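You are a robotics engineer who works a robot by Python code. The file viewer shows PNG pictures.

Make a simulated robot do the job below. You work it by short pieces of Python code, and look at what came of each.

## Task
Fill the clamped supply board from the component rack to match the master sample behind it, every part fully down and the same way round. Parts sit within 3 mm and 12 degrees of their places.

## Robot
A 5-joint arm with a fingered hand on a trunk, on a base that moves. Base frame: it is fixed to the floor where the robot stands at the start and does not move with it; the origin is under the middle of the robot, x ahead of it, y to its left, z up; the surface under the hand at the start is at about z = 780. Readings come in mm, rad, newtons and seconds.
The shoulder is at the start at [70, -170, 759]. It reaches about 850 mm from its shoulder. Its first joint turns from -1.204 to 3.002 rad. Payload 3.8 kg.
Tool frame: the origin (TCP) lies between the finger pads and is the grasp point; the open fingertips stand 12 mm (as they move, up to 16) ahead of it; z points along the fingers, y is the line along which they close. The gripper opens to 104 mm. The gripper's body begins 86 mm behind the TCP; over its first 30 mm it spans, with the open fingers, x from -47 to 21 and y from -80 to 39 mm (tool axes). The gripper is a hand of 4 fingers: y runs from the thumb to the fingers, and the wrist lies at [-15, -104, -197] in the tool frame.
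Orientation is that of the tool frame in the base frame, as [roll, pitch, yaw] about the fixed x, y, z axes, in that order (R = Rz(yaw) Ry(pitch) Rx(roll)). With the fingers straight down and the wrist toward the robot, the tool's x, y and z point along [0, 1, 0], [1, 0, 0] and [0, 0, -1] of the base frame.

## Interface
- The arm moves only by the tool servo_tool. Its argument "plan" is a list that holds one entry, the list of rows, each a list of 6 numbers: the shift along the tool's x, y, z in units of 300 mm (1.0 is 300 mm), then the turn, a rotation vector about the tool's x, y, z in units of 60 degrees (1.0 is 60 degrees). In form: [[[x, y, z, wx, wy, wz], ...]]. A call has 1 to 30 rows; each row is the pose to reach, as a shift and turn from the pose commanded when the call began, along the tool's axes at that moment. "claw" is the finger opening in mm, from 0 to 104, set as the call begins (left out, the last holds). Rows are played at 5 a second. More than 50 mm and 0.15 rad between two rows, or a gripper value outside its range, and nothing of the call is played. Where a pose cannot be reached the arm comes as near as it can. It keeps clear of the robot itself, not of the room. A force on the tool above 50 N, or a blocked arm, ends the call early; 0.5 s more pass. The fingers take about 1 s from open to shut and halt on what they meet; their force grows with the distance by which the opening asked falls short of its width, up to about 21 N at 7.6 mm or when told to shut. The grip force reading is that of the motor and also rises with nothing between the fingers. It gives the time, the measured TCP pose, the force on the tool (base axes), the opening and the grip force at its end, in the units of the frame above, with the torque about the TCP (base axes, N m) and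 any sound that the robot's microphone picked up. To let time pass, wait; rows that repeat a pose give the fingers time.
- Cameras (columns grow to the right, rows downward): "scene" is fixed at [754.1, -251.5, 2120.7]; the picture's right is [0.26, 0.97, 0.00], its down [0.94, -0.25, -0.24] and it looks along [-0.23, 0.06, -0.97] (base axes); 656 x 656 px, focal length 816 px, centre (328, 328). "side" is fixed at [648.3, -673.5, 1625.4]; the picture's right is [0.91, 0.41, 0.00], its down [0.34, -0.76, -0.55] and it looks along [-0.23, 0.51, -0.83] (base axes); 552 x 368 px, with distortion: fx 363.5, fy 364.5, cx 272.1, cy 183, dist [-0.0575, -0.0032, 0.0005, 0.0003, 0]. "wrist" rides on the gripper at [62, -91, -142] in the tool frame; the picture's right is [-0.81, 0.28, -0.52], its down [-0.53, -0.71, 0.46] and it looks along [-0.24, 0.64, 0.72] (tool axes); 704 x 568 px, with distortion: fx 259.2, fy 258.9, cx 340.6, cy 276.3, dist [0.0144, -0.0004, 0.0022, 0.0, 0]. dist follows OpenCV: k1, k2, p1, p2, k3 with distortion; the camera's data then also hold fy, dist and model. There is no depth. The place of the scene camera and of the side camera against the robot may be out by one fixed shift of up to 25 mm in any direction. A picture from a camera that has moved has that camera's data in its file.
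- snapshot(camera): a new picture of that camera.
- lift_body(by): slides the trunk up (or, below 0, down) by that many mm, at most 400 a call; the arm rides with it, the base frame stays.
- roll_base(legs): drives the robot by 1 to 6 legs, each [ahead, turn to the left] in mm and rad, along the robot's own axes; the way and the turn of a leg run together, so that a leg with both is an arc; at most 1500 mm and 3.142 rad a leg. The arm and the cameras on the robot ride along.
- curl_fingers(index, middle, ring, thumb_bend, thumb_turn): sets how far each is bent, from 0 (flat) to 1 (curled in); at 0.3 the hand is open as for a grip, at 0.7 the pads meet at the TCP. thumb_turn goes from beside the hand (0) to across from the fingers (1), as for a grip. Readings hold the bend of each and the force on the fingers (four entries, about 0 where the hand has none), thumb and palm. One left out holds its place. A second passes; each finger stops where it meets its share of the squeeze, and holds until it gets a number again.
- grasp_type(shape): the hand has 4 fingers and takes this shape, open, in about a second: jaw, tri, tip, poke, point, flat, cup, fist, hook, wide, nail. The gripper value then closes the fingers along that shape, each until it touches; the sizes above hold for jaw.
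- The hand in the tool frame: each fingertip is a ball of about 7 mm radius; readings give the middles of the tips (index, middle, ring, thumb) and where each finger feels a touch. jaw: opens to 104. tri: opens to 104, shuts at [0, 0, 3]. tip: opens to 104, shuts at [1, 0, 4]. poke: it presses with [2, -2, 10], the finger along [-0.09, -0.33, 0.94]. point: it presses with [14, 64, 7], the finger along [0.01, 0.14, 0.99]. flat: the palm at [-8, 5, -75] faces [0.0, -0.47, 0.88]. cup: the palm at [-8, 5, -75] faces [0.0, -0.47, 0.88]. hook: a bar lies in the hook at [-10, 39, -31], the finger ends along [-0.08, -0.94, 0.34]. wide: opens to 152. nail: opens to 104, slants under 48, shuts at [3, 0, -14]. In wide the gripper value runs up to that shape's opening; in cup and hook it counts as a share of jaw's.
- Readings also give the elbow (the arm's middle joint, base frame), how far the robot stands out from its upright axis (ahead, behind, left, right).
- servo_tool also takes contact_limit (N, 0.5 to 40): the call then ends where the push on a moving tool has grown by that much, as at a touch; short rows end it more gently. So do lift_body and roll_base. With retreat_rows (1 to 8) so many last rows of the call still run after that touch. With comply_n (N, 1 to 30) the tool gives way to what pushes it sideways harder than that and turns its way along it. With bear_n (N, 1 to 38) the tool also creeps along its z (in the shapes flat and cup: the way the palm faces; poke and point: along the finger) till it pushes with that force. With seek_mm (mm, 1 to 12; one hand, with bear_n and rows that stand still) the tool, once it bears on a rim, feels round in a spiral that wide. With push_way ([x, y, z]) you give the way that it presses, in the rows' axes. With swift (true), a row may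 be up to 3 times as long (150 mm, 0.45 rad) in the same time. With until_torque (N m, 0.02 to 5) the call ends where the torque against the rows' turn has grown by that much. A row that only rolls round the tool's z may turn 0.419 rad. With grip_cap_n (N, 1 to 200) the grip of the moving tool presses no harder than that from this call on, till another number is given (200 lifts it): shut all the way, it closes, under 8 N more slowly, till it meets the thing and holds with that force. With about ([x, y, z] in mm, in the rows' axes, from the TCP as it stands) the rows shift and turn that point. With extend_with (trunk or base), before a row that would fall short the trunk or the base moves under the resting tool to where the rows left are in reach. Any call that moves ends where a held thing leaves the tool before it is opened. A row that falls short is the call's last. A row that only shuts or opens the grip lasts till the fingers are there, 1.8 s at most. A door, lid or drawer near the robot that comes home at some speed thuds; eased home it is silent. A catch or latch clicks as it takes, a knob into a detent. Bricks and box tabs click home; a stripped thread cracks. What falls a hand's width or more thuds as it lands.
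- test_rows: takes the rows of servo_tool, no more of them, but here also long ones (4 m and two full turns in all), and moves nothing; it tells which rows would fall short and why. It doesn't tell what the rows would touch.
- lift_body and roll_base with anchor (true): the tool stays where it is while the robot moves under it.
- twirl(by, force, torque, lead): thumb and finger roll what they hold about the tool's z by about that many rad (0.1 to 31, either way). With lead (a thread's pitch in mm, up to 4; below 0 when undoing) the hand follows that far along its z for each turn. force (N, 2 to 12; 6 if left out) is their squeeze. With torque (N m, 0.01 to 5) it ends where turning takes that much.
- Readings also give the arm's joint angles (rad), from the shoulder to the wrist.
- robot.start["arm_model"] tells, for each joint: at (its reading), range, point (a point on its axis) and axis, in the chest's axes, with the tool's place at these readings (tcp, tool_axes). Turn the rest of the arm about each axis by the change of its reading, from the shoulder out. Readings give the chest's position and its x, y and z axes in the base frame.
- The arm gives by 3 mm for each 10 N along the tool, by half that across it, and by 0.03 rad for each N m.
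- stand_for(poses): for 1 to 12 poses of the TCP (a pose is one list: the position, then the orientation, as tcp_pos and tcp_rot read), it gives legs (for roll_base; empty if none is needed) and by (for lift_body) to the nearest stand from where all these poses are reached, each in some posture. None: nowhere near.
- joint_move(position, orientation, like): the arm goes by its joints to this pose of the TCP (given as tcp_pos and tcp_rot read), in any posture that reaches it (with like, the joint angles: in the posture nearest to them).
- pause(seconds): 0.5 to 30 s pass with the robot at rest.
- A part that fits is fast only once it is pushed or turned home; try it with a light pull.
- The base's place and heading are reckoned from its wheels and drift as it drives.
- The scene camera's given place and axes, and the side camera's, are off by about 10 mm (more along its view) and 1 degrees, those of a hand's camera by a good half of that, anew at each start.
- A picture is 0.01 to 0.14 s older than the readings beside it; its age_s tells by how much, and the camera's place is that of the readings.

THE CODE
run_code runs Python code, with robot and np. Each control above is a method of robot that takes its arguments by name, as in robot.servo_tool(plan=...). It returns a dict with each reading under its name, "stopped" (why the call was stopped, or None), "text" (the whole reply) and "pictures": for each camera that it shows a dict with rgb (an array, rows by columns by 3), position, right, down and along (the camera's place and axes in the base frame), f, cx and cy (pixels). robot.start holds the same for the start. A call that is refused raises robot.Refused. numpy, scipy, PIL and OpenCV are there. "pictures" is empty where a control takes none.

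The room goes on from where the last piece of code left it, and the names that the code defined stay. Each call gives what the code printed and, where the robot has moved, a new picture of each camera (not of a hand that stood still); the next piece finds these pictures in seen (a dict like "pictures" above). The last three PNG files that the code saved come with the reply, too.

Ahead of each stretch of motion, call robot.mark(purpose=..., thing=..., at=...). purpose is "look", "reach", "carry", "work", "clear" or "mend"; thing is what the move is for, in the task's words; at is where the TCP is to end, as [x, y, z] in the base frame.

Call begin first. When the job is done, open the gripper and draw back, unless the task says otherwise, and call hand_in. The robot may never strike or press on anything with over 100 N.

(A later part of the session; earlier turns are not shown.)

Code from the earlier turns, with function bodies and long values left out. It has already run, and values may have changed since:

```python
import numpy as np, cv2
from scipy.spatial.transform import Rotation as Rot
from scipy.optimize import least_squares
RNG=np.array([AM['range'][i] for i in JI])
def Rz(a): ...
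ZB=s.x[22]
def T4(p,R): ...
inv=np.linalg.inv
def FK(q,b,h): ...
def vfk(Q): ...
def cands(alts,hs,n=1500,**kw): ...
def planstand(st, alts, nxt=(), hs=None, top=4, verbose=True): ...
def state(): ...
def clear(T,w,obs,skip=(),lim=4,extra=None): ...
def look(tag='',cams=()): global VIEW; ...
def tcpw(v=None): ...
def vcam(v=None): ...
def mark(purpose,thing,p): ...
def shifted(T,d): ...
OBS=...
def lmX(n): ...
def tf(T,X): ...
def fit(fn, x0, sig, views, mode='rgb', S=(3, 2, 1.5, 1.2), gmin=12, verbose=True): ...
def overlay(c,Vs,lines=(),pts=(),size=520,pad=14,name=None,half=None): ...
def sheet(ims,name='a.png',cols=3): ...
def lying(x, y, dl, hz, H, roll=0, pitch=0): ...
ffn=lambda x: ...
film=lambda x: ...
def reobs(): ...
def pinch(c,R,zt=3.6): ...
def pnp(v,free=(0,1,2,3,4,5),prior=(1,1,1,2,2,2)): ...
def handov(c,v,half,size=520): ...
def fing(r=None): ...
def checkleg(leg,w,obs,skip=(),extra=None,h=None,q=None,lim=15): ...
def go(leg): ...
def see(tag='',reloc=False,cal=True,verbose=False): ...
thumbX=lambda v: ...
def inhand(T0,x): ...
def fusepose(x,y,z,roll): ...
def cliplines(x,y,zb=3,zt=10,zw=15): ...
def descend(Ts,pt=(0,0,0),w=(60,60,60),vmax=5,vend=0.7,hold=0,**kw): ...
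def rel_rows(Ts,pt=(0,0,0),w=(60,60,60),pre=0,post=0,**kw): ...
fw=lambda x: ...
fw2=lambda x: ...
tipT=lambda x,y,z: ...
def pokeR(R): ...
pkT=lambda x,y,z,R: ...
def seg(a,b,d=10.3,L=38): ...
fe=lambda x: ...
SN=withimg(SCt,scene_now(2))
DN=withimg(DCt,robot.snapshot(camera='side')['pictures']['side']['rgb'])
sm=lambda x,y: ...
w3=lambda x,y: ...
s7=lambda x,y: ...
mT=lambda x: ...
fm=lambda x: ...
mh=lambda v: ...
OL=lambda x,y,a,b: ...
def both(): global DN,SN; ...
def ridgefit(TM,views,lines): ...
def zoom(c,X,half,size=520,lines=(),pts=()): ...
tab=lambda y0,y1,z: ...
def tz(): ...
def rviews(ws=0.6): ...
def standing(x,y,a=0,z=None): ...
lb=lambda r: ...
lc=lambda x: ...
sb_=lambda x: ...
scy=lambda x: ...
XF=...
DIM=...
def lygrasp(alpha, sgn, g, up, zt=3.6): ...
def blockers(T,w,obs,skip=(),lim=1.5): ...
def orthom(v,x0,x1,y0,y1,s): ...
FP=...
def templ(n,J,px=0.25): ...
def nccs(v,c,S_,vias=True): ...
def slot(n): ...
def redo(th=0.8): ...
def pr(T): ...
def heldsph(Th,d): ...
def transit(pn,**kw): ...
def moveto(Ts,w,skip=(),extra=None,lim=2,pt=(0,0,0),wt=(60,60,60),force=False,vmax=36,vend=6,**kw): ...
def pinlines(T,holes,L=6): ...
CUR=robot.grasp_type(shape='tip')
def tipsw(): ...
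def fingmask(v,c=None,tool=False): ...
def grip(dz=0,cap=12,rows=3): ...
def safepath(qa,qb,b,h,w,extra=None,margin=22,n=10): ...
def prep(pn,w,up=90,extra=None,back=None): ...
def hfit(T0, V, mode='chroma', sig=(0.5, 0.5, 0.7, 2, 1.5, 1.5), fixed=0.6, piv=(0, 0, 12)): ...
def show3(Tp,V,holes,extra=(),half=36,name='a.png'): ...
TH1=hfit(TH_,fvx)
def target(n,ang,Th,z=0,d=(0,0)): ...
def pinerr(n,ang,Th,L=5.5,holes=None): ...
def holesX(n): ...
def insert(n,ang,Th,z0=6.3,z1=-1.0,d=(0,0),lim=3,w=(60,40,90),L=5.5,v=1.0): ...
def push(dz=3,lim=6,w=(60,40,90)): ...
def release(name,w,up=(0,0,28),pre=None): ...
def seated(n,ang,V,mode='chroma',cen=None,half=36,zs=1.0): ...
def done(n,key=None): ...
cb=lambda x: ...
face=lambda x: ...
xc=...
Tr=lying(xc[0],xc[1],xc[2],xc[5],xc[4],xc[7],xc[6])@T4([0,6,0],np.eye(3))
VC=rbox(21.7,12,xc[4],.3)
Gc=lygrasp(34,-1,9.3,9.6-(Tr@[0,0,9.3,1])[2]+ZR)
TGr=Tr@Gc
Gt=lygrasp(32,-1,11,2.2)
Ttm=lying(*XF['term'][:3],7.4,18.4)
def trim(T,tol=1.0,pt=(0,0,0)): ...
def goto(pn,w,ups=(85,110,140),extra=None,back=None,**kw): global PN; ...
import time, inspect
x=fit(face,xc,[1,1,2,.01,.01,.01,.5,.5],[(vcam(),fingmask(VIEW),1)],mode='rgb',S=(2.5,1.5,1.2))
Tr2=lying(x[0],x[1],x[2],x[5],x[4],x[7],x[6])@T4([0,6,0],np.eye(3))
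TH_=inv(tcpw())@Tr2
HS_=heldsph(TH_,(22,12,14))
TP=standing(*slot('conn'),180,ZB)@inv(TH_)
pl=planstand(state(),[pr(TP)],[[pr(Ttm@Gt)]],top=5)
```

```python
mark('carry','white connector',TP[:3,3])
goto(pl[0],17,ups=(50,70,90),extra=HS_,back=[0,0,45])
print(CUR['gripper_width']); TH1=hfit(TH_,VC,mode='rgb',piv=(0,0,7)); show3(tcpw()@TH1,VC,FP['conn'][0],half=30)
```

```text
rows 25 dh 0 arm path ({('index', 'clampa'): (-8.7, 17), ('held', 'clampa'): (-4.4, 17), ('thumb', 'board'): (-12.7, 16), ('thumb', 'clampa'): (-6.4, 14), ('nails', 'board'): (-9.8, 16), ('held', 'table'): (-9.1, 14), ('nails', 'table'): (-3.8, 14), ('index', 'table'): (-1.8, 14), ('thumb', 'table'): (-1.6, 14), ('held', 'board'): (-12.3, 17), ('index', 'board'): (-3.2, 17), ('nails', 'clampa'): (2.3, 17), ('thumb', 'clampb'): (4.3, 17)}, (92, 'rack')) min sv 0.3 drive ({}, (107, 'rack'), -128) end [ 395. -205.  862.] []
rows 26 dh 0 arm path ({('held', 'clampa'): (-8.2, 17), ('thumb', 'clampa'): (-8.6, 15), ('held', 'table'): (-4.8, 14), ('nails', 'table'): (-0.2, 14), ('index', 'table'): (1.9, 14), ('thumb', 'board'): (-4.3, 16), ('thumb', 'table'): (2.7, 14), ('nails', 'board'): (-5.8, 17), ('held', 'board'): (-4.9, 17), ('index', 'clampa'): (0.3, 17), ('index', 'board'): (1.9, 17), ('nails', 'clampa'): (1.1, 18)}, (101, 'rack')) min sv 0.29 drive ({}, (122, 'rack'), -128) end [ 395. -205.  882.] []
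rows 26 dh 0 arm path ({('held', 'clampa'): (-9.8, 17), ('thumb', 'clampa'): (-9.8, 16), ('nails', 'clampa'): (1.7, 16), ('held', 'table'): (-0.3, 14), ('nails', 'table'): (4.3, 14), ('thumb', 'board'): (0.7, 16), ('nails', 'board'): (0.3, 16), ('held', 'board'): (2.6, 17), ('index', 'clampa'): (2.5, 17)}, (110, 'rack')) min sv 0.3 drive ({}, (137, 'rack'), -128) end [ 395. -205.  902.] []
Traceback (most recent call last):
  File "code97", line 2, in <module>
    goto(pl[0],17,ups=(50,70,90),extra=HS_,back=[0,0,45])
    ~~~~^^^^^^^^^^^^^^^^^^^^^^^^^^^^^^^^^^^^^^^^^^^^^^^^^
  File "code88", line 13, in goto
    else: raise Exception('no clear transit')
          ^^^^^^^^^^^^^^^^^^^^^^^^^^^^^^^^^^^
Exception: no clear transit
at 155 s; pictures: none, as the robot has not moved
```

```python
st=state(); pn=pl[0]
for q in pn['Qr']: F=FK(q,st[:3],st[3]); print(F[:3,3].round(),q.round(2),F[:3,2].round(2))
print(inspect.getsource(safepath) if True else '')
```

```text
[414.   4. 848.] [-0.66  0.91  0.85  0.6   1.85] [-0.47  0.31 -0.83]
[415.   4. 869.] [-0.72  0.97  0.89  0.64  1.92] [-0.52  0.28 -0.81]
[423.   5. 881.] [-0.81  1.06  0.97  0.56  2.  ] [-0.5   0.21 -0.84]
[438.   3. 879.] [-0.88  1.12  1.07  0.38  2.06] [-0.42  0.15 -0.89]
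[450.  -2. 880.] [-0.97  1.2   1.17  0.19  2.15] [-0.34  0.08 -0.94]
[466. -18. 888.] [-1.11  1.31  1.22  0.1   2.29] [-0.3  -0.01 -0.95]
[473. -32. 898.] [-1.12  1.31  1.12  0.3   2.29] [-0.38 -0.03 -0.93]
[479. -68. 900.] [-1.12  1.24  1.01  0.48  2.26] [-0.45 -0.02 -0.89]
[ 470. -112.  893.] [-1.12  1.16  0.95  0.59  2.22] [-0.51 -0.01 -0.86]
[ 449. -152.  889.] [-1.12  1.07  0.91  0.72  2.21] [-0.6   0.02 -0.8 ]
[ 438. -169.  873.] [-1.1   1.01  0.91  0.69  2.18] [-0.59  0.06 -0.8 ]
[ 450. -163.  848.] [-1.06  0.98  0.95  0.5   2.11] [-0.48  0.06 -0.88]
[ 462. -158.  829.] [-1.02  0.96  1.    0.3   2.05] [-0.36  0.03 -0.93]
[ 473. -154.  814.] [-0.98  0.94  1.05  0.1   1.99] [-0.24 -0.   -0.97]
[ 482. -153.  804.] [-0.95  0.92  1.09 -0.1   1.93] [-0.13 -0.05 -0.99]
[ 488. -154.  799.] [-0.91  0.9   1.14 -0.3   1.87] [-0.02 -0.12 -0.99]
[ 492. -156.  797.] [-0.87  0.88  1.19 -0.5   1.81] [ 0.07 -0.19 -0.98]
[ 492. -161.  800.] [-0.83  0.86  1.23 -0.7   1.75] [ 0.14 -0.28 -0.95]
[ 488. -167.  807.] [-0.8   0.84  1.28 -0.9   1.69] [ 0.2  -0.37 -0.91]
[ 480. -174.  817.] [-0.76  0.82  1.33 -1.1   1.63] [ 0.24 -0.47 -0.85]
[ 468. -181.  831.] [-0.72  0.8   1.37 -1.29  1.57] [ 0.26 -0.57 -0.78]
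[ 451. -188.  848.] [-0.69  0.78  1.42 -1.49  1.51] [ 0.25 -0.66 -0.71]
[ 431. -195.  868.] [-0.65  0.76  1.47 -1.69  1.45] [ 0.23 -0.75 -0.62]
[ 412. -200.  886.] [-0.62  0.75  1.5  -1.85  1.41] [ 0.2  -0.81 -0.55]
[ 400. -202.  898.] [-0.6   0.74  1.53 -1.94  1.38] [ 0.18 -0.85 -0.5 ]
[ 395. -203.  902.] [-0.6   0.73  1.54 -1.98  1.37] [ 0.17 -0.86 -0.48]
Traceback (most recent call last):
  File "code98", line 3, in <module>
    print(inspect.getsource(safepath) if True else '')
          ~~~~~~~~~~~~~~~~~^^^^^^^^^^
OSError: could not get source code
at 155 s; pictures: none, as the robot has not moved
```

```python
src='''
def posik(p,b,h,qref,q0=None):
    f=lambda q:np.r_[(FK(q,b,h)[:3,3]-p)*0.3,(q-qref)*[10,10,10,14,8],np.clip(RNG[:,0]+.15-q,0,None)*60,np.clip(q-RNG[:,1]+.15,0,None)*60]
    return least_squares(f,np.clip(qref if q0 is None else q0,RNG[:,0]+.031,RNG[:,1]-.031),bounds=(RNG[:,0]+.03,RNG[:,1]-.03)).x
def safepath(qa,qb,b,h,w,extra=None,margin=22,n=12):
    us=np.linspace(0,1,n+1); Q=np.array([qa+(qb-qa)*u for u in us]); Fa,Fb=FK(qa,b,h),FK(qb,b,h)
    P=np.array([Fa[:3,3]*(1-u)+Fb[:3,3]*u for u in us]); PJ=np.array([FK(q,b,h)[:3,3] for q in Q]); P[:,:2]=(P[:,:2]*2+PJ[:,:2])/3; P[:,2]=np.maximum(P[:,2],(P[:,2]+PJ[:,2])/2)
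    Fs=[FK(posik(p,b,h,q),b,h) for p,q in zip(P,Q)]; dz=np.zeros(n+1)
    m0=min([margin]+[c[0] for c in clear(Fa,w,OBS,lim=margin,extra=extra)[:1]]); m1=min([margin]+[c[0] for c in clear(Fb,w,OBS,lim=margin,extra=extra)[:1]])
    for k in range(1,n):
        mk_=min(margin,m0+10*k,m1+10*(n-k))
        while dz[k]<300 and clear(shifted(Fs[k],[0,0,dz[k]]),w,OBS,lim=mk_,extra=extra): dz[k]+=5
    env=np.array([max([dz[k]]+[dz[i]+(dz[j]-dz[i])*(k-i)/(j-i) for i in range(k) for j in range(k+1,n+1)]) for k in range(n+1)])
    return [qa]+[posik(P[k]+[0,0,env[k]],b,h,Q[k]) for k in range(1,n)]+[qb]
'''
open('lib7.py','w').write(src); exec(src)
print(prep(pn,17,up=50,extra=HS_,back=[0,0,45]))
for q in pn['Qr']: F=FK(q,st[:3],st[3]); print(F[:3,3].round(),q.round(2),F[:3,2].round(2))
```

```text
rows 22 dh 0 arm path ({('held', 'redA'): (-3.1, 6), ('index', 'redA'): (4.2, 6)}, (107, 'rack')) min sv 0.21 drive ({}, (107, 'rack'), -128) end [ 395. -205.  862.] []
False
[414.   4. 847.] [-0.66  0.91  0.85  0.6   1.85] [-0.47  0.31 -0.83]
[415.   4. 867.] [-0.72  0.97  0.88  0.64  1.92] [-0.51  0.28 -0.81]
[416.   0. 885.] [-0.81  1.05  0.96  0.63  1.97] [-0.53  0.2  -0.82]
[420. -10. 885.] [-0.9   1.12  1.05  0.53  1.96] [-0.47  0.1  -0.88]
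[426. -25. 884.] [-1.    1.19  1.12  0.42  1.95] [-0.4  -0.01 -0.92]
[434. -43. 871.] [-1.04  1.19  1.18  0.29  1.9 ] [-0.31 -0.06 -0.95]
[436. -41. 861.] [-1.04  1.18  1.26  0.09  1.83] [-0.19 -0.09 -0.98]
[438. -41. 855.] [-1.03  1.18  1.35 -0.1   1.75] [-0.06 -0.13 -0.99]
[439. -43. 854.] [-1.03  1.18  1.43 -0.29  1.67] [ 0.06 -0.17 -0.98]
[439. -48. 858.] [-1.03  1.18  1.52 -0.48  1.6 ] [ 0.17 -0.22 -0.96]
[438. -54. 867.] [-1.03  1.18  1.6  -0.67  1.52] [ 0.28 -0.28 -0.92]
[436. -64. 878.] [-1.03  1.17  1.69 -0.87  1.45] [ 0.38 -0.33 -0.86]
[434. -91. 880.] [-1.02  1.11  1.72 -1.02  1.45] [ 0.4  -0.4  -0.83]
[ 431. -115.  878.] [-0.98  1.04  1.73 -1.15  1.45] [ 0.39 -0.45 -0.8 ]
[ 429. -131.  876.] [-0.91  0.96  1.72 -1.29  1.43] [ 0.38 -0.51 -0.77]
[ 426. -145.  873.] [-0.83  0.89  1.68 -1.42  1.4 ] [ 0.35 -0.58 -0.73]
[ 422. -157.  871.] [-0.75  0.83  1.63 -1.54  1.37] [ 0.32 -0.65 -0.69]
[ 416. -170.  868.] [-0.67  0.78  1.57 -1.64  1.35] [ 0.27 -0.72 -0.64]
[ 409. -182.  866.] [-0.6   0.74  1.49 -1.74  1.34] [ 0.2  -0.78 -0.59]
[ 402. -193.  864.] [-0.55  0.7   1.43 -1.8   1.34] [ 0.15 -0.82 -0.55]
[ 397. -201.  863.] [-0.53  0.69  1.39 -1.84  1.35] [ 0.11 -0.84 -0.53]
[ 395. -203.  862.] [-0.52  0.68  1.37 -1.85  1.35] [ 0.1  -0.85 -0.52]
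at 155 s; pictures: none, as the robot has not moved
```

```python
src='''
def safepath(qa,qb,b,h,w,extra=None,margin=20,n=14):
    us=np.linspace(0,1,n+1); Q=np.array([qa+(qb-qa)*u for u in us]); Fa,Fb=FK(qa,b,h),FK(qb,b,h)
    zf=Fa[2,3]*(1-us)+Fb[2,3]*us-12*np.sin(us*np.pi)
    m0=min([margin]+[c[0] for c in clear(Fa,w,OBS,lim=margin,extra=extra)[:1]]); m1=min([margin]+[c[0] for c in clear(Fb,w,OBS,lim=margin,extra=extra)[:1]])
    def f(x):
        Q=np.r_[qa[None],x.reshape(-1,5),qb[None]]; p,R,_,_=vfk(Q); dq=np.diff(Q,axis=0); dp=np.diff(p,axis=0); dr=Rot.from_matrix(R[1:]@R[:-1].transpose(0,2,1)).as_rotvec()
        return np.r_[(dq*70).ravel(),(dp*0.6).ravel(),(dr*90).ravel(),(np.diff(dq,axis=0)*160).ravel(),(np.diff(dp,axis=0)*0.8).ravel(),np.clip(zf-h-p[:,2],0,None)*4,(np.clip(RNG[:,0]+.12-Q[1:-1],0,None)*400).ravel(),(np.clip(Q[1:-1]-RNG[:,1]+.12,0,None)*400).ravel()]
    for it in range(8):
        Q[1:-1]=least_squares(f,Q[1:-1].ravel(),xtol=1e-5,ftol=1e-6).x.reshape(-1,5); ok=True
        for k in range(1,n):
            F=FK(Q[k],b,h); mk_=min(margin,m0+5*k,m1+5*(n-k)); dz=0
            while dz<300 and clear(shifted(F,[0,0,dz]),w,OBS,lim=mk_,extra=extra): dz+=4
            if dz: zf[k]=max(zf[k],F[2,3])+dz+1; ok=False
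        if ok: break
    return list(Q)
'''
open('lib7.py','w').write(src); exec(src)
t0=time.time(); print(prep(pn,17,up=50,extra=HS_,back=[0,0,40]),time.time()-t0)
for q in pn['Qr']: F=FK(q,st[:3],st[3]); print(F[:3,3].round(),q.round(2),F[:3,2].round(2))
```

```text
rows 19 dh 0 arm path ({}, (107, 'rack')) min sv 0.2 drive ({}, (107, 'rack'), -128) end [ 395. -205.  862.] []
True 2.0123112201690674
[414.   4. 847.] [-0.66  0.91  0.85  0.59  1.85] [-0.47  0.31 -0.83]
[414.   4. 868.] [-0.72  0.97  0.89  0.63  1.92] [-0.52  0.27 -0.81]
[420.   6. 877.] [-0.8   1.05  0.99  0.53  1.97] [-0.49  0.2  -0.85]
[429.   8. 874.] [-0.87  1.11  1.1   0.34  1.97] [-0.39  0.13 -0.91]
[437.   7. 872.] [-0.93  1.17  1.21  0.14  1.98] [-0.28  0.06 -0.96]
[444.   6. 872.] [-0.97  1.21  1.3  -0.05  1.97] [-0.17 -0.   -0.99]
[450.   1. 874.] [-1.01  1.25  1.39 -0.25  1.96] [-0.05 -0.05 -1.  ]
[454.  -6. 877.] [-1.03  1.26  1.48 -0.45  1.94] [ 0.06 -0.1  -0.99]
[456. -20. 880.] [-1.02  1.23  1.55 -0.65  1.89] [ 0.16 -0.14 -0.98]
[455. -40. 880.] [-0.99  1.17  1.61 -0.85  1.83] [ 0.24 -0.2  -0.95]
[450. -66. 877.] [-0.93  1.08  1.65 -1.04  1.75] [ 0.3  -0.27 -0.91]
[444. -91. 872.] [-0.86  0.99  1.65 -1.21  1.66] [ 0.32 -0.36 -0.87]
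[ 437. -114.  868.] [-0.79  0.91  1.64 -1.36  1.59] [ 0.32 -0.46 -0.83]
[ 429. -137.  865.] [-0.72  0.84  1.6  -1.49  1.52] [ 0.3  -0.57 -0.77]
[ 420. -157.  863.] [-0.66  0.78  1.55 -1.61  1.46] [ 0.26 -0.66 -0.71]
[ 411. -177.  862.] [-0.6   0.74  1.48 -1.72  1.41] [ 0.2  -0.75 -0.64]
[ 403. -192.  862.] [-0.55  0.7   1.42 -1.79  1.38] [ 0.15 -0.8  -0.57]
[ 398. -200.  862.] [-0.53  0.69  1.39 -1.84  1.36] [ 0.11 -0.84 -0.54]
[ 395. -203.  862.] [-0.52  0.68  1.37 -1.85  1.35] [ 0.1  -0.85 -0.52]
at 155 s; pictures: none, as the robot has not moved
```

```python
mark('carry','white connector',TP[:3,3])
goto(pl[0],17,ups=(50,),extra=HS_,back=[0,0,40])
print(CUR['gripper_width']); TH1=hfit(TH_,VC,mode='rgb',piv=(0,0,7)); show3(tcpw()@TH1,VC,FP['conn'][0],half=30)
```

```text
rows 19 dh 0 arm path ({}, (107, 'rack')) min sv 0.2 drive ({}, (107, 'rack'), -128) end [ 395. -205.  862.] []
t=159.0 stop=None tcp [ 393.7 -198.5  862.3] F [0.1, -1.3, 0.4] w 18.5 g 5.3 h 1406.0 q [-0.51  0.68  1.38 -1.86  1.35] []
view 57 8 holes; tcp [ 394.41 -198.88  863.13]
stand [-128. -296.] 100.1 planned [-128. -296.] 99.9
residual [-0.1 -0.1  0.1]
18.5
fit [-0.54 -0.04 -0.12 -1.22  1.24 -0.31] +- [0.19 0.22 0.08 0.81 0.59 1.13] n 75 med 0.16
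at 159 s; pictures: scene, wrist, side, a.png
```

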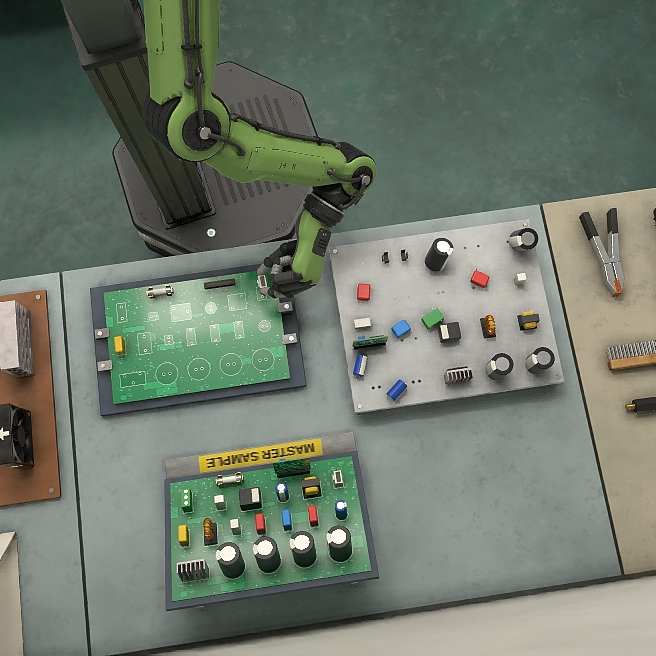

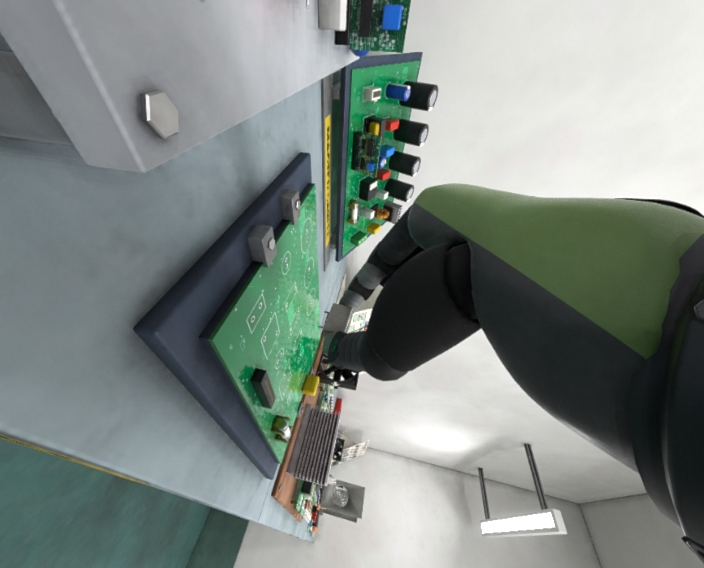

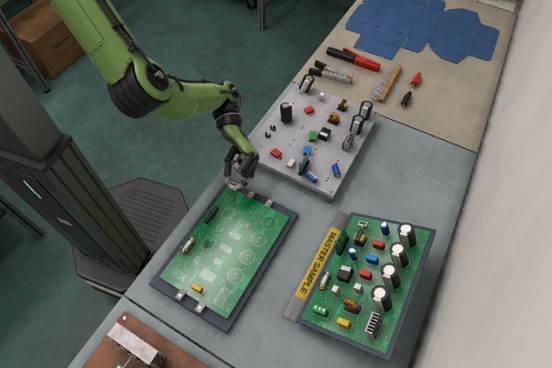

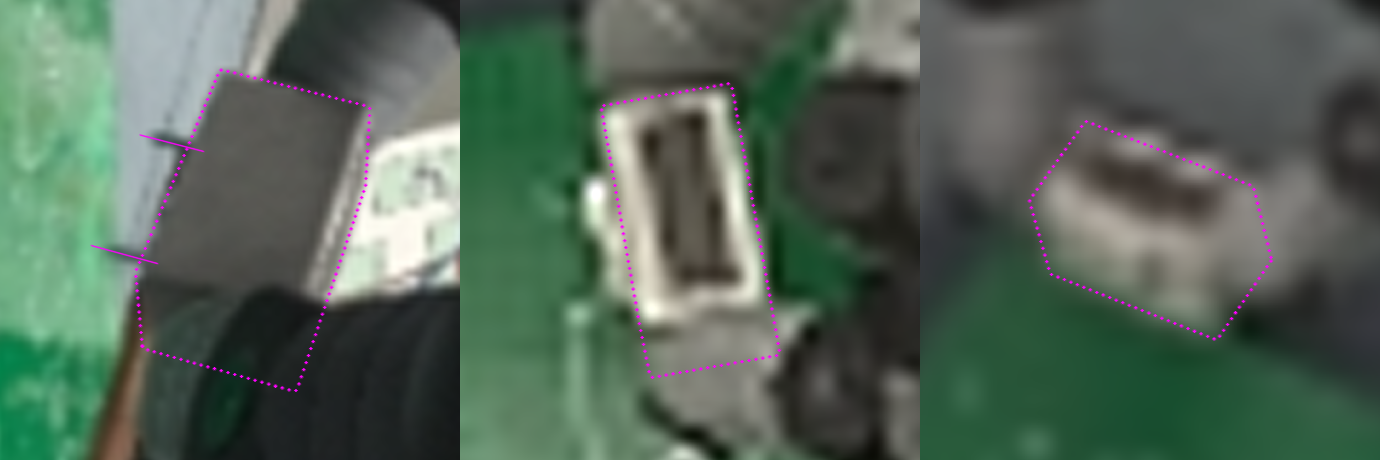

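```python
TH_=TH1; HS_=heldsph(TH_,(22,12,14)); PP=tf(TH_,[0,0,-5])[0]
moveto([target('conn',180,TH_,25),target('conn',180,TH_,9)],17,extra=HS_,pt=PP,vend=3,vmax=24,skip=('board',))
see('conn over'); TH1=hfit(TH_,VC,mode='rgb',piv=(0,0,7)); pinerr('conn',180,TH1,L=5)
show3(tcpw()@TH1,VC,FP['conn'][0],extra=np.array([lmX('b_conn_0'),lmX('b_conn_1')]),half=30)
```

```text
ori err [-0.7 -1.1  0.7] near {}
t=160.5 stop=None tcp [ 393.6 -206.   819.5] F [0.0, 0.1, -0.3] w 18.5 g 5.6 h 1406.0 q [-0.43  0.62  1.18 -1.71  1.3 ] []
view 58 1 holes; tcp [ 394.26 -204.68  820.63]
fit [-0.13  0.1   0.21 -0.15 -1.54  0.37] +- [0.18 0.22 0.07 0.61 0.37 1.07] n 74 med 0.1
pin tips vs holes [[-0.6, -0.08, 3.56], [-0.6, -0.34, 3.7]] tilt/yaw [-0.7  0.7  1.2]
at 161 s; pictures: scene, wrist, side, a.png
```

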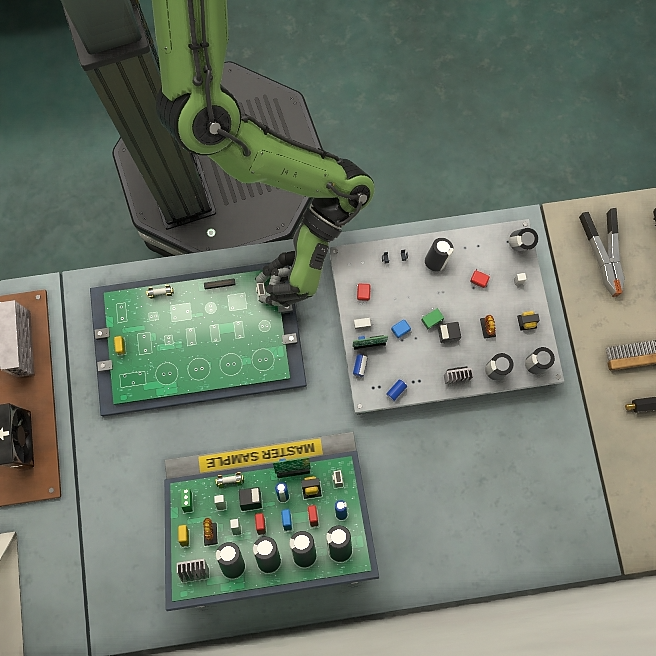

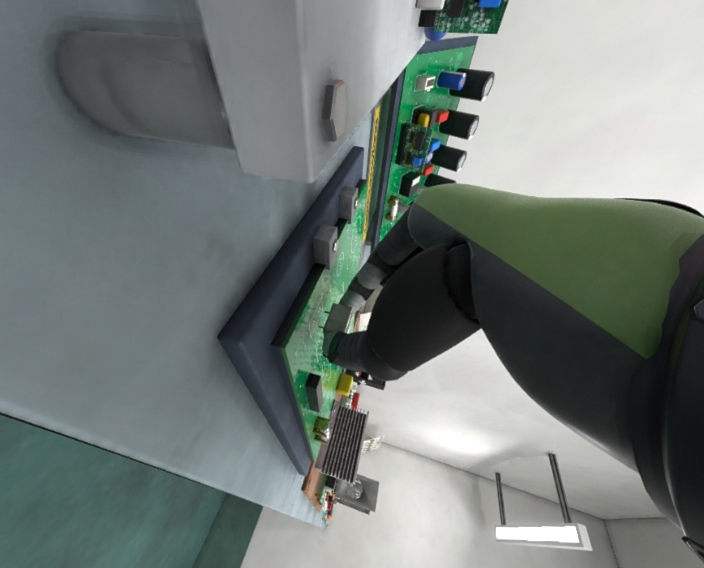

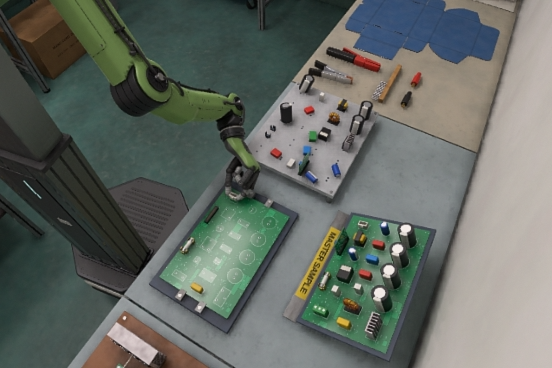

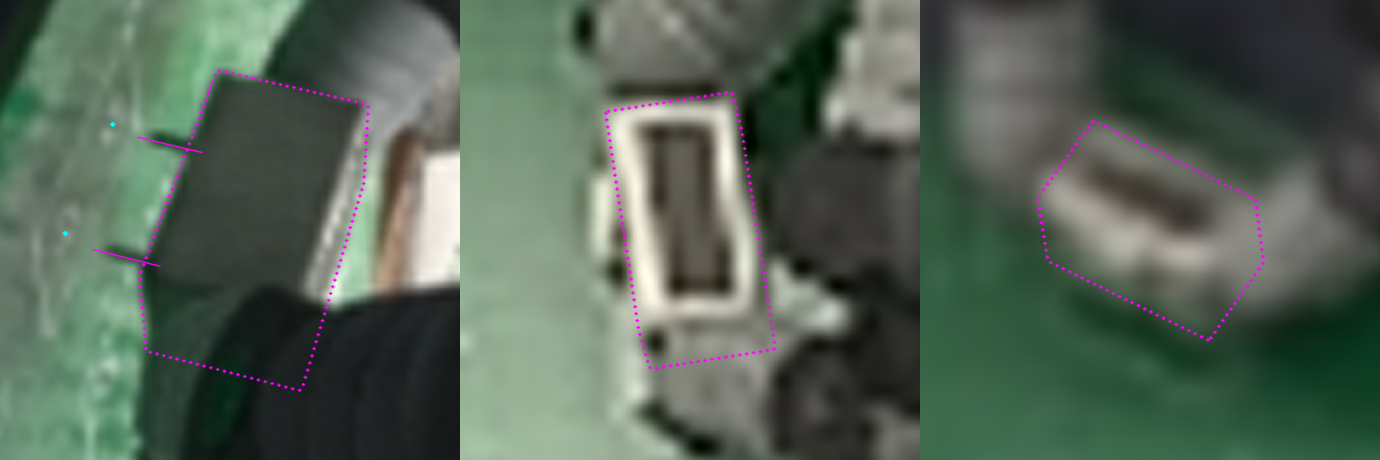

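```python
Tp=tcpw()@TH1; print(Tp[:3,3].round(2),slot('conn').round(2))
topf=lambda x:[tf(T4([x[0],x[1],Tp[2,3]],Rz(np.radians(x[2]))),np.array([[a*x[3]/2,b*x[4]/2,13.85] for a in(-1,1) for b in(-1,1)]))]
both()
x=fit(topf,np.r_[Tp[:2,3],0,17.5,7.5],[1,1,3,2,2],[(SN,np.zeros(SN['rgb'].shape[:2],np.uint8),1)],mode='rgb',S=(1,0.8,0.6))
im1=overlay(SN,topf(x),half=12,size=460)
x=fit(topf,np.r_[Tp[:2,3],0,22,12],[1,1,3,1,1],[(SN,np.zeros(SN['rgb'].shape[:2],np.uint8),1)],mode='rgb',S=(1,0.8,0.6))
sheet([im1,overlay(SN,topf(x),half=12,size=460)])
```

```text
[ 394.65 -209.27  809.  ] [ 395.19 -209.13]
fit [ 394.61 -208.96    1.24   16.8     6.41] +- [0.26 0.15 1.5  0.53 0.29] n 23 med 0.07
fit [ 394.73 -209.03    0.3    21.52   11.55] +- [0.21 0.15 1.32 0.42 0.32] n 32 med 0.11
at 161 s; pictures: a.png
```

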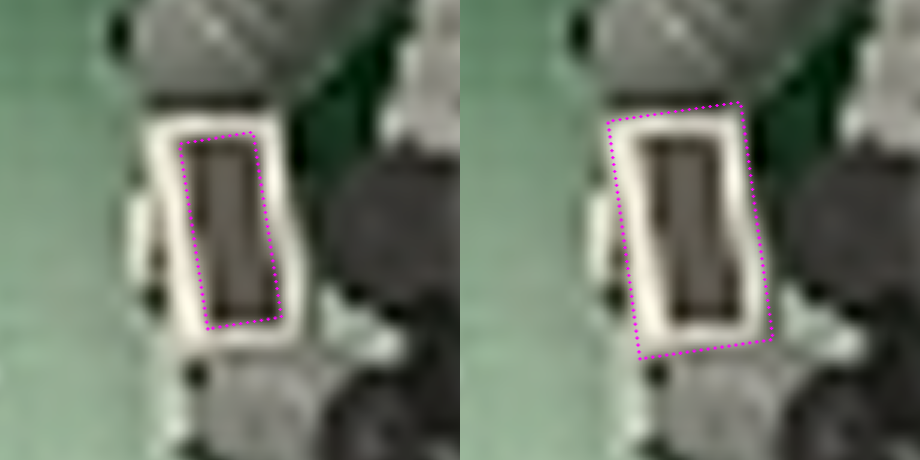

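```python
TH_=TH1; mark('work','white connector',target('conn',180,TH_,0)[:3,3])
insert('conn',180,TH_,z0=6.0,L=5,d=(-0.1,0)); see('conn in'); TH1=hfit(TH_,VC,mode='rgb',piv=(0,0,7)); pinerr('conn',180,TH1,L=0); tipsw()
show3(tcpw()@TH1,VC,[],half=30) if False else sheet([overlay(c,[tf(standing(*slot('conn'),180,ZB),VC)],half=h_,size=460) for c,h_ in((vcam(),30),(SN,13),(DN,10))])
```

```text
t=163.5 stop=stopped in row 11: the force on the tool changed by as much as was asked; the commanded pose now lies on the row's line, as far along as the tool got tcp [ 394.2 -205.6  812. ] F [-1.0, -0.3, 1.7] w 18.4 g 11.1 h 1406.0 q [-0.39  0.61  1.12 -1.68  1.32] [('stopped in row 11', "the force on the tool changed by as much as was asked; the commanded pose now lies on the row's line, as far along as the tool got")]
  ff [9.5, 0.1, 0.0, 0.0, 9.9, 0.0] tips [0.0, 15.3, 3.6] [0.0, -16.4, 1.9] touch [[0.2, 11.5, 4.4], None, None, [-0.1, -11.1, 2.9]] meanF None
view 59 0 holes; tcp [ 394.85 -205.4   811.66]
fit [ 0.07 -0.16  0.77 -0.58 -0.25  0.02] +- [0.21 0.27 0.08 0.76 0.39 1.15] n 66 med 0.11
pin tips vs holes [[-0.1, -0.51, 0.3], [-0.09, -0.42, 0.41]] tilt/yaw [ 0.8  0.5 -0.5]
tips [[410.2, -208.2, 9.4], [378.5, -207.2, 10.1]]
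at 164 s; pictures: scene, wrist, side, a.png
```

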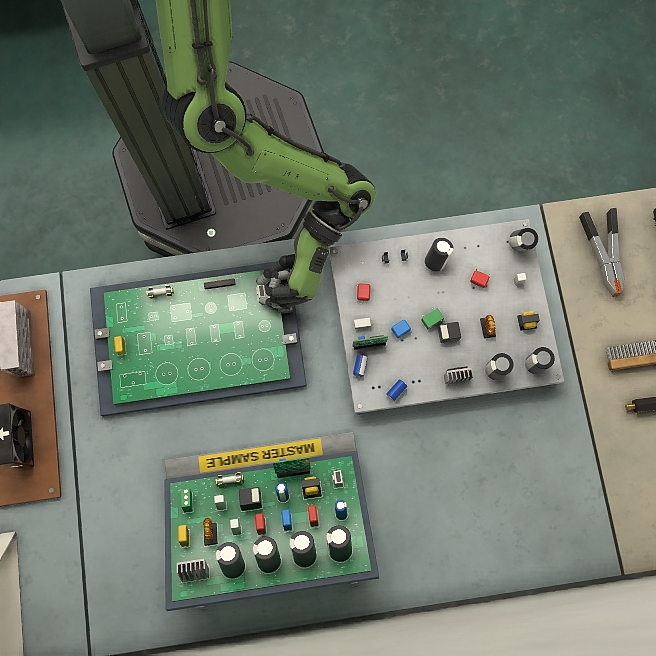

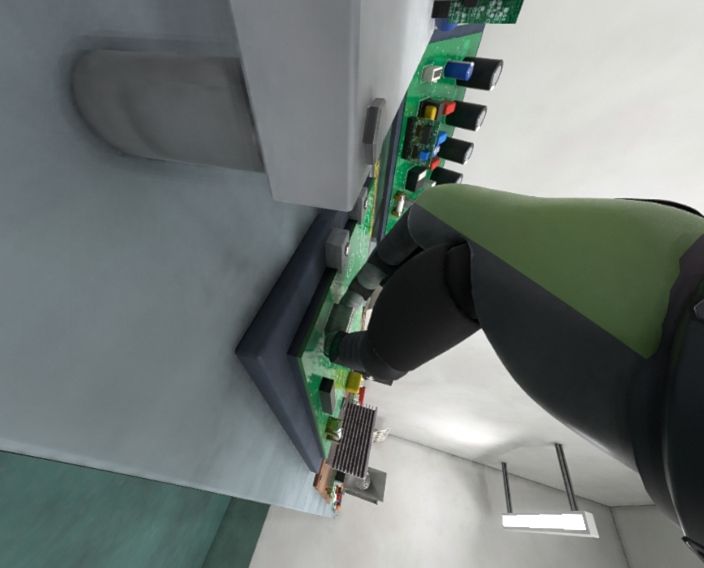

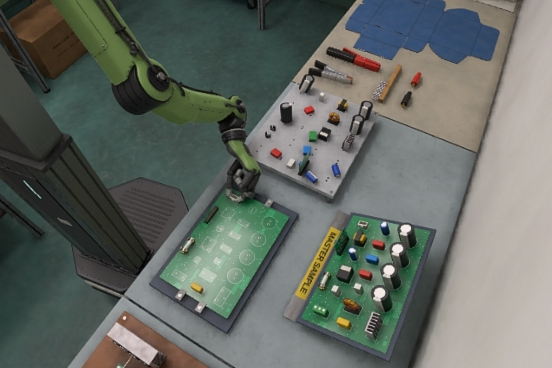

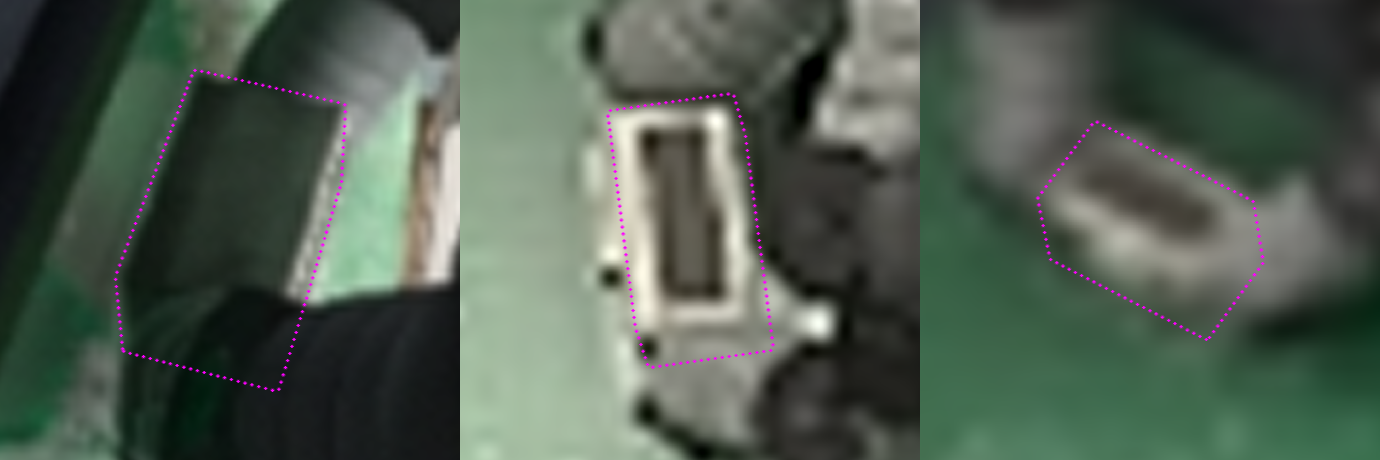

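```python
push(2.0,5)
for w_ in(22,26,28,31): print(w_,clear(tcpw(),w_,OBS,lim=5,skip=('board',)))
```

```text
t=164.7 stop=None tcp [ 395.4 -204.3  810.7] F [0.9, 0.5, 6.8] w 17.6 g 11.5 h 1406.4 q [-0.39  0.61  1.1  -1.68  1.31] []
  ff [10.8, 0.1, 0.0, 0.0, 11.3, 0.0] tips [1.4, 14.2, 4.2] [-0.3, -17.5, 3.2] touch [[1.3, 10.1, 4.1], None, None, [-0.4, -11.0, 3.2]] meanF None
22 [(np.float64(2.2), 'index', 'clampb')]
26 [(np.float64(2.2), 'index', 'clampb')]
28 [(np.float64(2.2), 'index', 'clampb')]
31 [(np.float64(2.2), 'index', 'clampb')]
at 165 s; pictures: scene, wrist, side
```

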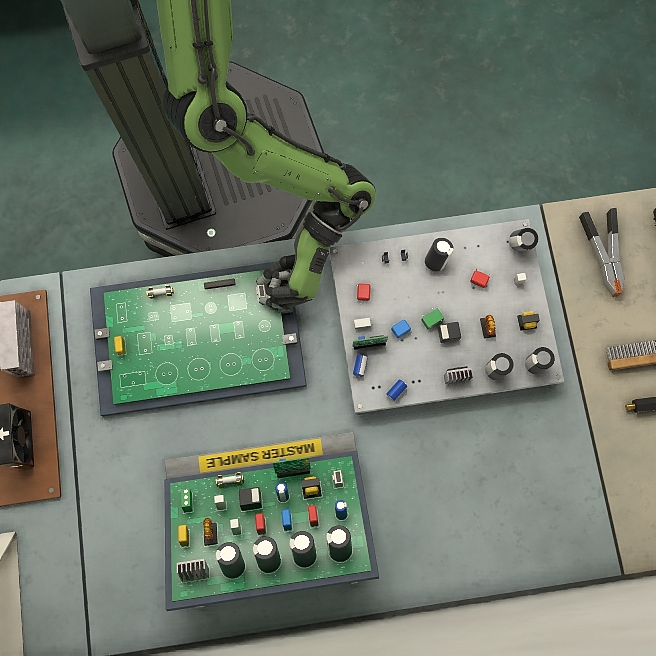

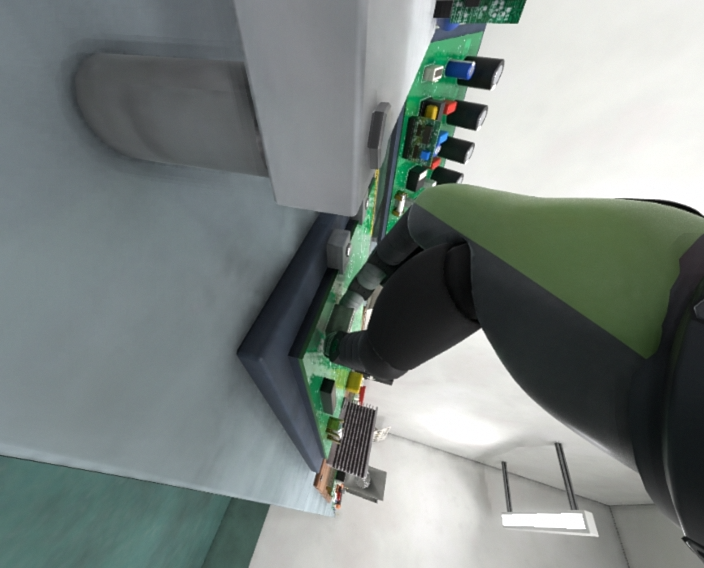

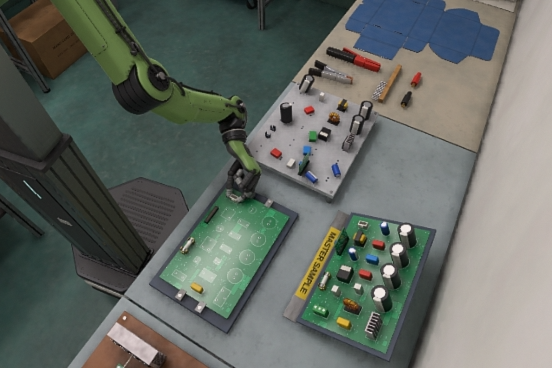

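```python
release('white connector',30,up=(0,0,34),pre=1.8); done('conn'); seated('conn',180,VC,mode='rgb',half=30)
```

```text
t=166.8 stop=None tcp [ 396.5 -205.5  846. ] F [0.0, -0.9, 0.8] w 28.9 g 0.0 h 1405.1 q [-0.48  0.65  1.28 -1.81  1.34] []
view 60 4 holes; tcp [ 396.09 -205.56  845.49]
fit [ 0.16  0.42 -0.27  6.02  0.02 -0.16] +- [0.23 0.33 0.12 0.62 0.51 1.35] n 114 med 0.17
at 167 s; pictures: scene, wrist, side, a.png
```

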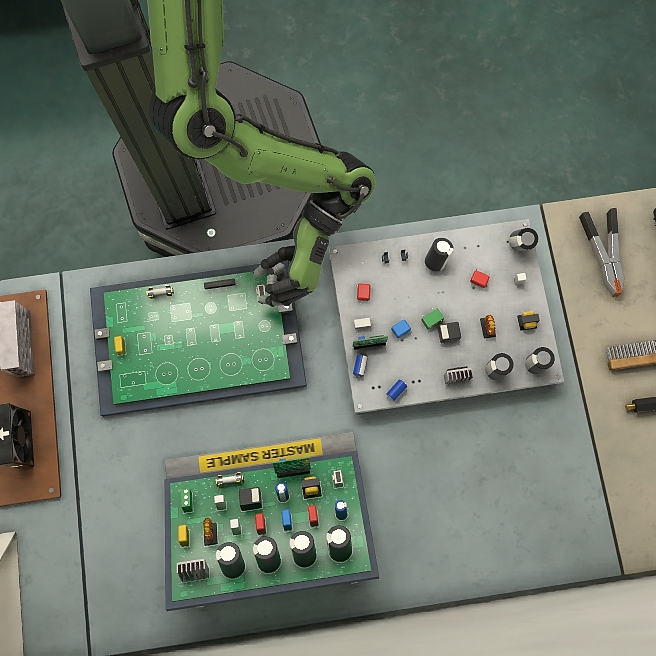

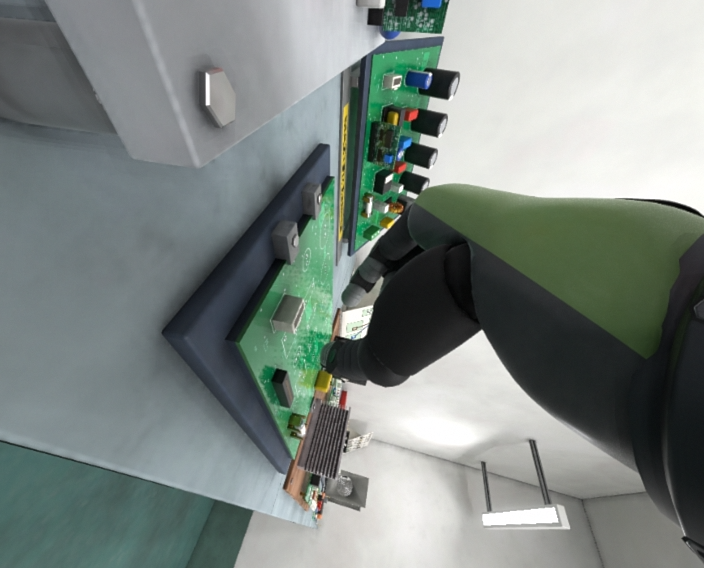

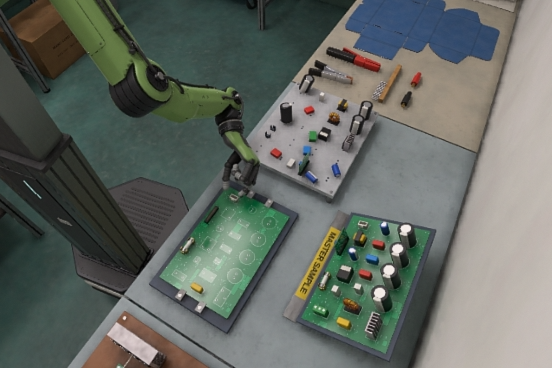

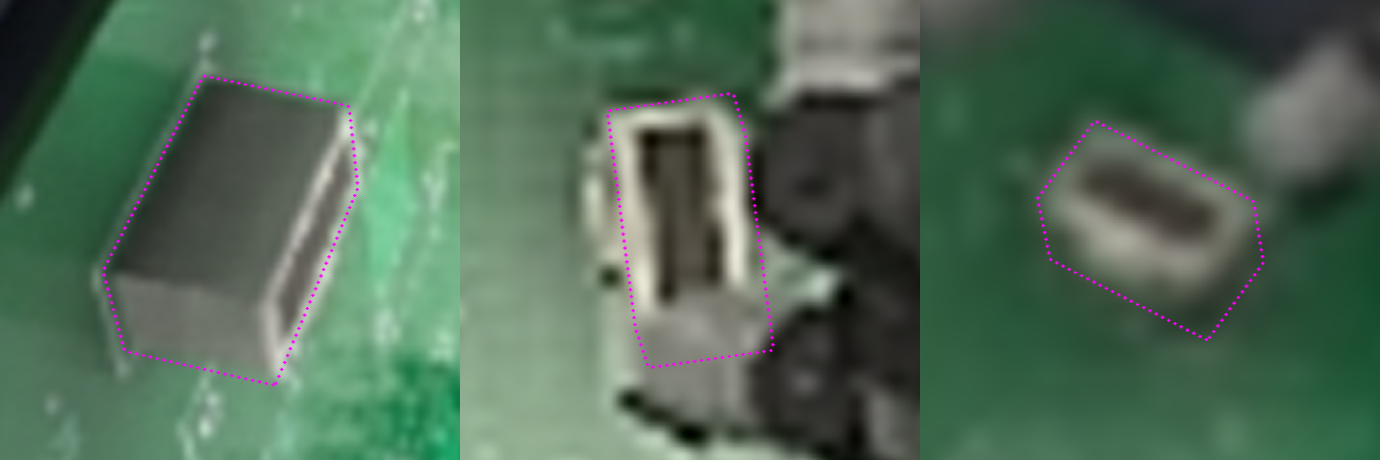

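```python
print(XF.keys()); print({k:np.round(v,1).tolist() for k,v in XF.items()}); print(DIM); print(Ttm.round(2)); print(Gt.round(2)); print(list(OBS))
for al in (26,29,32,35):
    G=lygrasp(al,-1,11,2.5); Tg=Ttm@G; Tq=standing(*slot('term'),180,ZB)@inv(inv(G))
    print(al,'pick',clear(Tg,38,OBS,skip=('term',),lim=6),'place',clear(Tq,38,OBS,lim=6))
```

```text
dict_keys(['yel', 'redA', 'blue', 'redB', 'term', 'whL', 'conn', 'elA', 'elB', 'relay', 'whS', 'capB'])
{'yel': [448.1, -20.6, 79.2, 26.0, 13.0, 20.0, 2.5], 'redA': [427.0, -43.1, -101.2, 26.0, 13.0, 20.0, 2.5], 'blue': [496.3, 7.2, 25.1, 26.0, 13.0, 20.0, 2.5], 'redB': [432.3, 149.2, 146.3, 26.0, 13.0, 20.0, 2.5], 'term': [487.3, 60.2, -155.4, 29.4, 14.7, 18.4], 'whL': [478.5, -53.2, 89.1, 13.2, 12.2, 25.2], 'conn': [406.4, 11.6, 144.7, 21.6, 13.9, 17.3], 'elA': [547.5, -68.2, -20.6, 16.8, 30.7], 'elB': [595.5, -16.4, 128.4, 17.0, 31.4], 'relay': [514.3, 83.8, 0.9, 26.0, 30.0, 19.4], 'whS': [443.5, 212.5, 1.7, 11.1, 13.6, 25.7], 'capB': [583.8, 147.9, 34.7, 49.8]}
{'yel': (26, 13, 20), 'redA': (26, 13, 20), 'redB': (26, 13, 20), 'blue': (26, 13, 20), 'term': (30, 14, 18), 'whL': (12.5, 12.5, 25), 'conn': (22, 12, 16), 'elA': (17, 17, 31), 'elB': (17, 17, 31)}
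[[  0.42   0.     0.91 478.98]
 [ -0.91   0.     0.42  56.41]
 [  0.    -1.     0.   834.1 ]
 [  0.     0.     0.     1.  ]]
[[-0.   -1.    0.    0.  ]
 [-0.53  0.    0.85 -5.25]
 [-0.85  0.   -0.53 12.91]
 [ 0.    0.    0.    1.  ]]
['table', 'rack', 'board', 'wall', 'socket', 'clampa', 'clampb', 'clampc', 'clampd', 'rclip1', 'rclip2', 'capA', 'capB', 'capC', 'capD', 'sink', 'card', 'relay', 'choke', 'trafo', 'whS', 'redA', 'redB', 'blue', 'term', 'whL', 'elA', 'elB', 'fuseB', 'master', 'm_conn', 'm_el1', 'm_el2', 'm_trafo', 'm_c3', 'm_c4', 'm_card', 'neighbour', 'B_yel', 'B_conn']
26 pick [(np.float64(0.8), 'nails', 'rack'), (np.float64(2.6), 'thumb', 'rack'), (np.float64(2.8), 'index', 'rack'), (np.float64(4.6), 'ring', 'relay'), (np.float64(5.0), 'thumb', 'blue')] place [(np.float64(3.0), 'thumb', 'board'), (np.float64(3.2), 'thumb', 'fuseB'), (np.float64(3.4), 'index', 'board'), (np.float64(3.5), 'nails', 'board')]
29 pick [(np.float64(0.9), 'nails', 'rack'), (np.float64(2.4), 'ring', 'relay'), (np.float64(2.6), 'thumb', 'rack'), (np.float64(2.8), 'index', 'rack'), (np.float64(5.0), 'middle', 'relay'), (np.float64(5.1), 'thumb', 'blue')] place [(np.float64(3.0), 'thumb', 'board'), (np.float64(3.2), 'nails', 'board'), (np.float64(3.4), 'index', 'board'), (np.float64(5.3), 'thumb', 'fuseB')]
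32 pick [(np.float64(0.1), 'ring', 'relay'), (np.float64(1.0), 'nails', 'rack'), (np.float64(2.6), 'thumb', 'rack'), (np.float64(2.8), 'index', 'rack'), (np.float64(3.7), 'middle', 'relay'), (np.float64(5.2), 'thumb', 'blue')] place [(np.float64(2.9), 'nails', 'board'), (np.float64(3.0), 'thumb', 'board'), (np.float64(3.4), 'index', 'board')]
35 pick [(np.float64(-2.2), 'ring', 'relay'), (np.float64(1.0), 'nails', 'rack'), (np.float64(2.4), 'middle', 'relay'), (np.float64(2.6), 'thumb', 'rack'), (np.float64(2.8), 'index', 'rack'), (np.float64(5.4), 'thumb', 'blue')] place [(np.float64(2.7), 'nails', 'board'), (np.float64(3.0), 'thumb', 'board'), (np.float64(3.4), 'index', 'board')]
at 167 s; pictures: none, as the robot has not moved
```

```python
Gt=lygrasp(28,-1,11,2.5); TGr=Ttm@Gt; TPl=standing(*slot('term'),180,ZB)@Gt
print(clear(TGr,38,OBS,skip=('term',),lim=12)); print(clear(TPl,38,OBS,lim=25))
hs=np.arange(1000,1485,20.)
o,pc=cands([pr(TGr)],hs); print(len(o)); i=np.argsort(pc)[:8]; print(np.c_[o[i,:2].round(),np.degrees(o[i,2]).round(),o[i,3],o[i,4:9].round(2),pc[i].round(2)])
pl=planstand(state(),[pr(TGr)],[[pr(TPl)]],top=6)
```

```text
[(np.float64(0.9), 'nails', 'rack'), (np.float64(2.6), 'thumb', 'rack'), (np.float64(2.8), 'index', 'rack'), (np.float64(3.1), 'ring', 'relay'), (np.float64(5.1), 'thumb', 'blue'), (np.float64(5.4), 'middle', 'relay'), (np.float64(8.3), 'nails', 'blue')]
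[(np.float64(3.0), 'thumb', 'board'), (np.float64(3.3), 'nails', 'board'), (np.float64(3.4), 'index', 'board'), (np.float64(4.6), 'thumb', 'fuseB'), (np.float64(9.8), 'index', 'B_yel'), (np.float64(13.9), 'nails', 'B_yel'), (np.float64(15.1), 'nails', 'clampd'), (np.float64(17.1), 'index', 'clampd'), (np.float64(22.1), 'middle', 'fuseB'), (np.float64(24.0), 'thumb', 'table'), (np.float64(24.3), 'nails', 'table'), (np.float64(24.4), 'index', 'table'), (np.float64(24.6), 'middle', 'board')]
1500
[[ -10.   -409.     92.   1000.     -0.72    1.99    0.92    1.33    2.04    3.57]
 [ -29.   -395.     92.   1000.     -0.74    1.97    0.85    1.4     2.01    3.59]
 [ -20.   -387.     90.   1000.     -0.72    2.      0.95    1.34    2.02    3.59]
 [ -38.   -374.     90.   1000.     -0.74    1.98    0.87    1.4     1.99    3.59]
 [ -29.   -365.     88.   1000.     -0.72    2.02    0.97    1.34    2.      3.6 ]
 [ -47.   -352.     88.   1000.     -0.74    2.      0.9     1.4     1.97    3.6 ]
 [ -11.   -376.     88.   1000.     -0.7     2.04    1.04    1.28    2.03    3.61]
 [ -38.   -342.     85.   1000.     -0.72    2.03    0.99    1.35    1.98    3.62]]
c=14.21 alt0 leg 81,-15.2 base -132,-214,85 h 1045 q [-0.91  1.83  0.6   1.67  1.71] k 4.6 kz 1.0 e 0.00
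c=14.41 alt0 leg 119,-23.9 base -125,-176,76 h 1045 q [-0.89  1.94  0.81  1.56  1.7 ] k 4.4 kz 1.2 e 0.00
c=14.67 alt0 leg 92,-21.8 base -127,-203,78 h 1005 q [-0.84  1.96  0.72  1.65  1.77] k 4.5 kz 0.7 e 0.00
c=15.27 alt0 leg 148,-31.7 base -114,-149,68 h 1005 q [-0.81  2.07  0.94  1.54  1.75] k 4.3 kz 0.8 e 0.00
c=15.61 alt0 leg 177,-34.0 base -108,-121,66 h 1045 q [-0.86  2.06  1.03  1.46  1.67] k 4.3 kz 1.3 e 0.00
c=16.07 alt0 leg 344,-56.8 base -25,19,43 h 1045 q [-0.78  2.3   1.52  1.23  1.57] k 4.8 kz 1.2 e 0.00
at 167 s; pictures: none, as the robot has not moved
```

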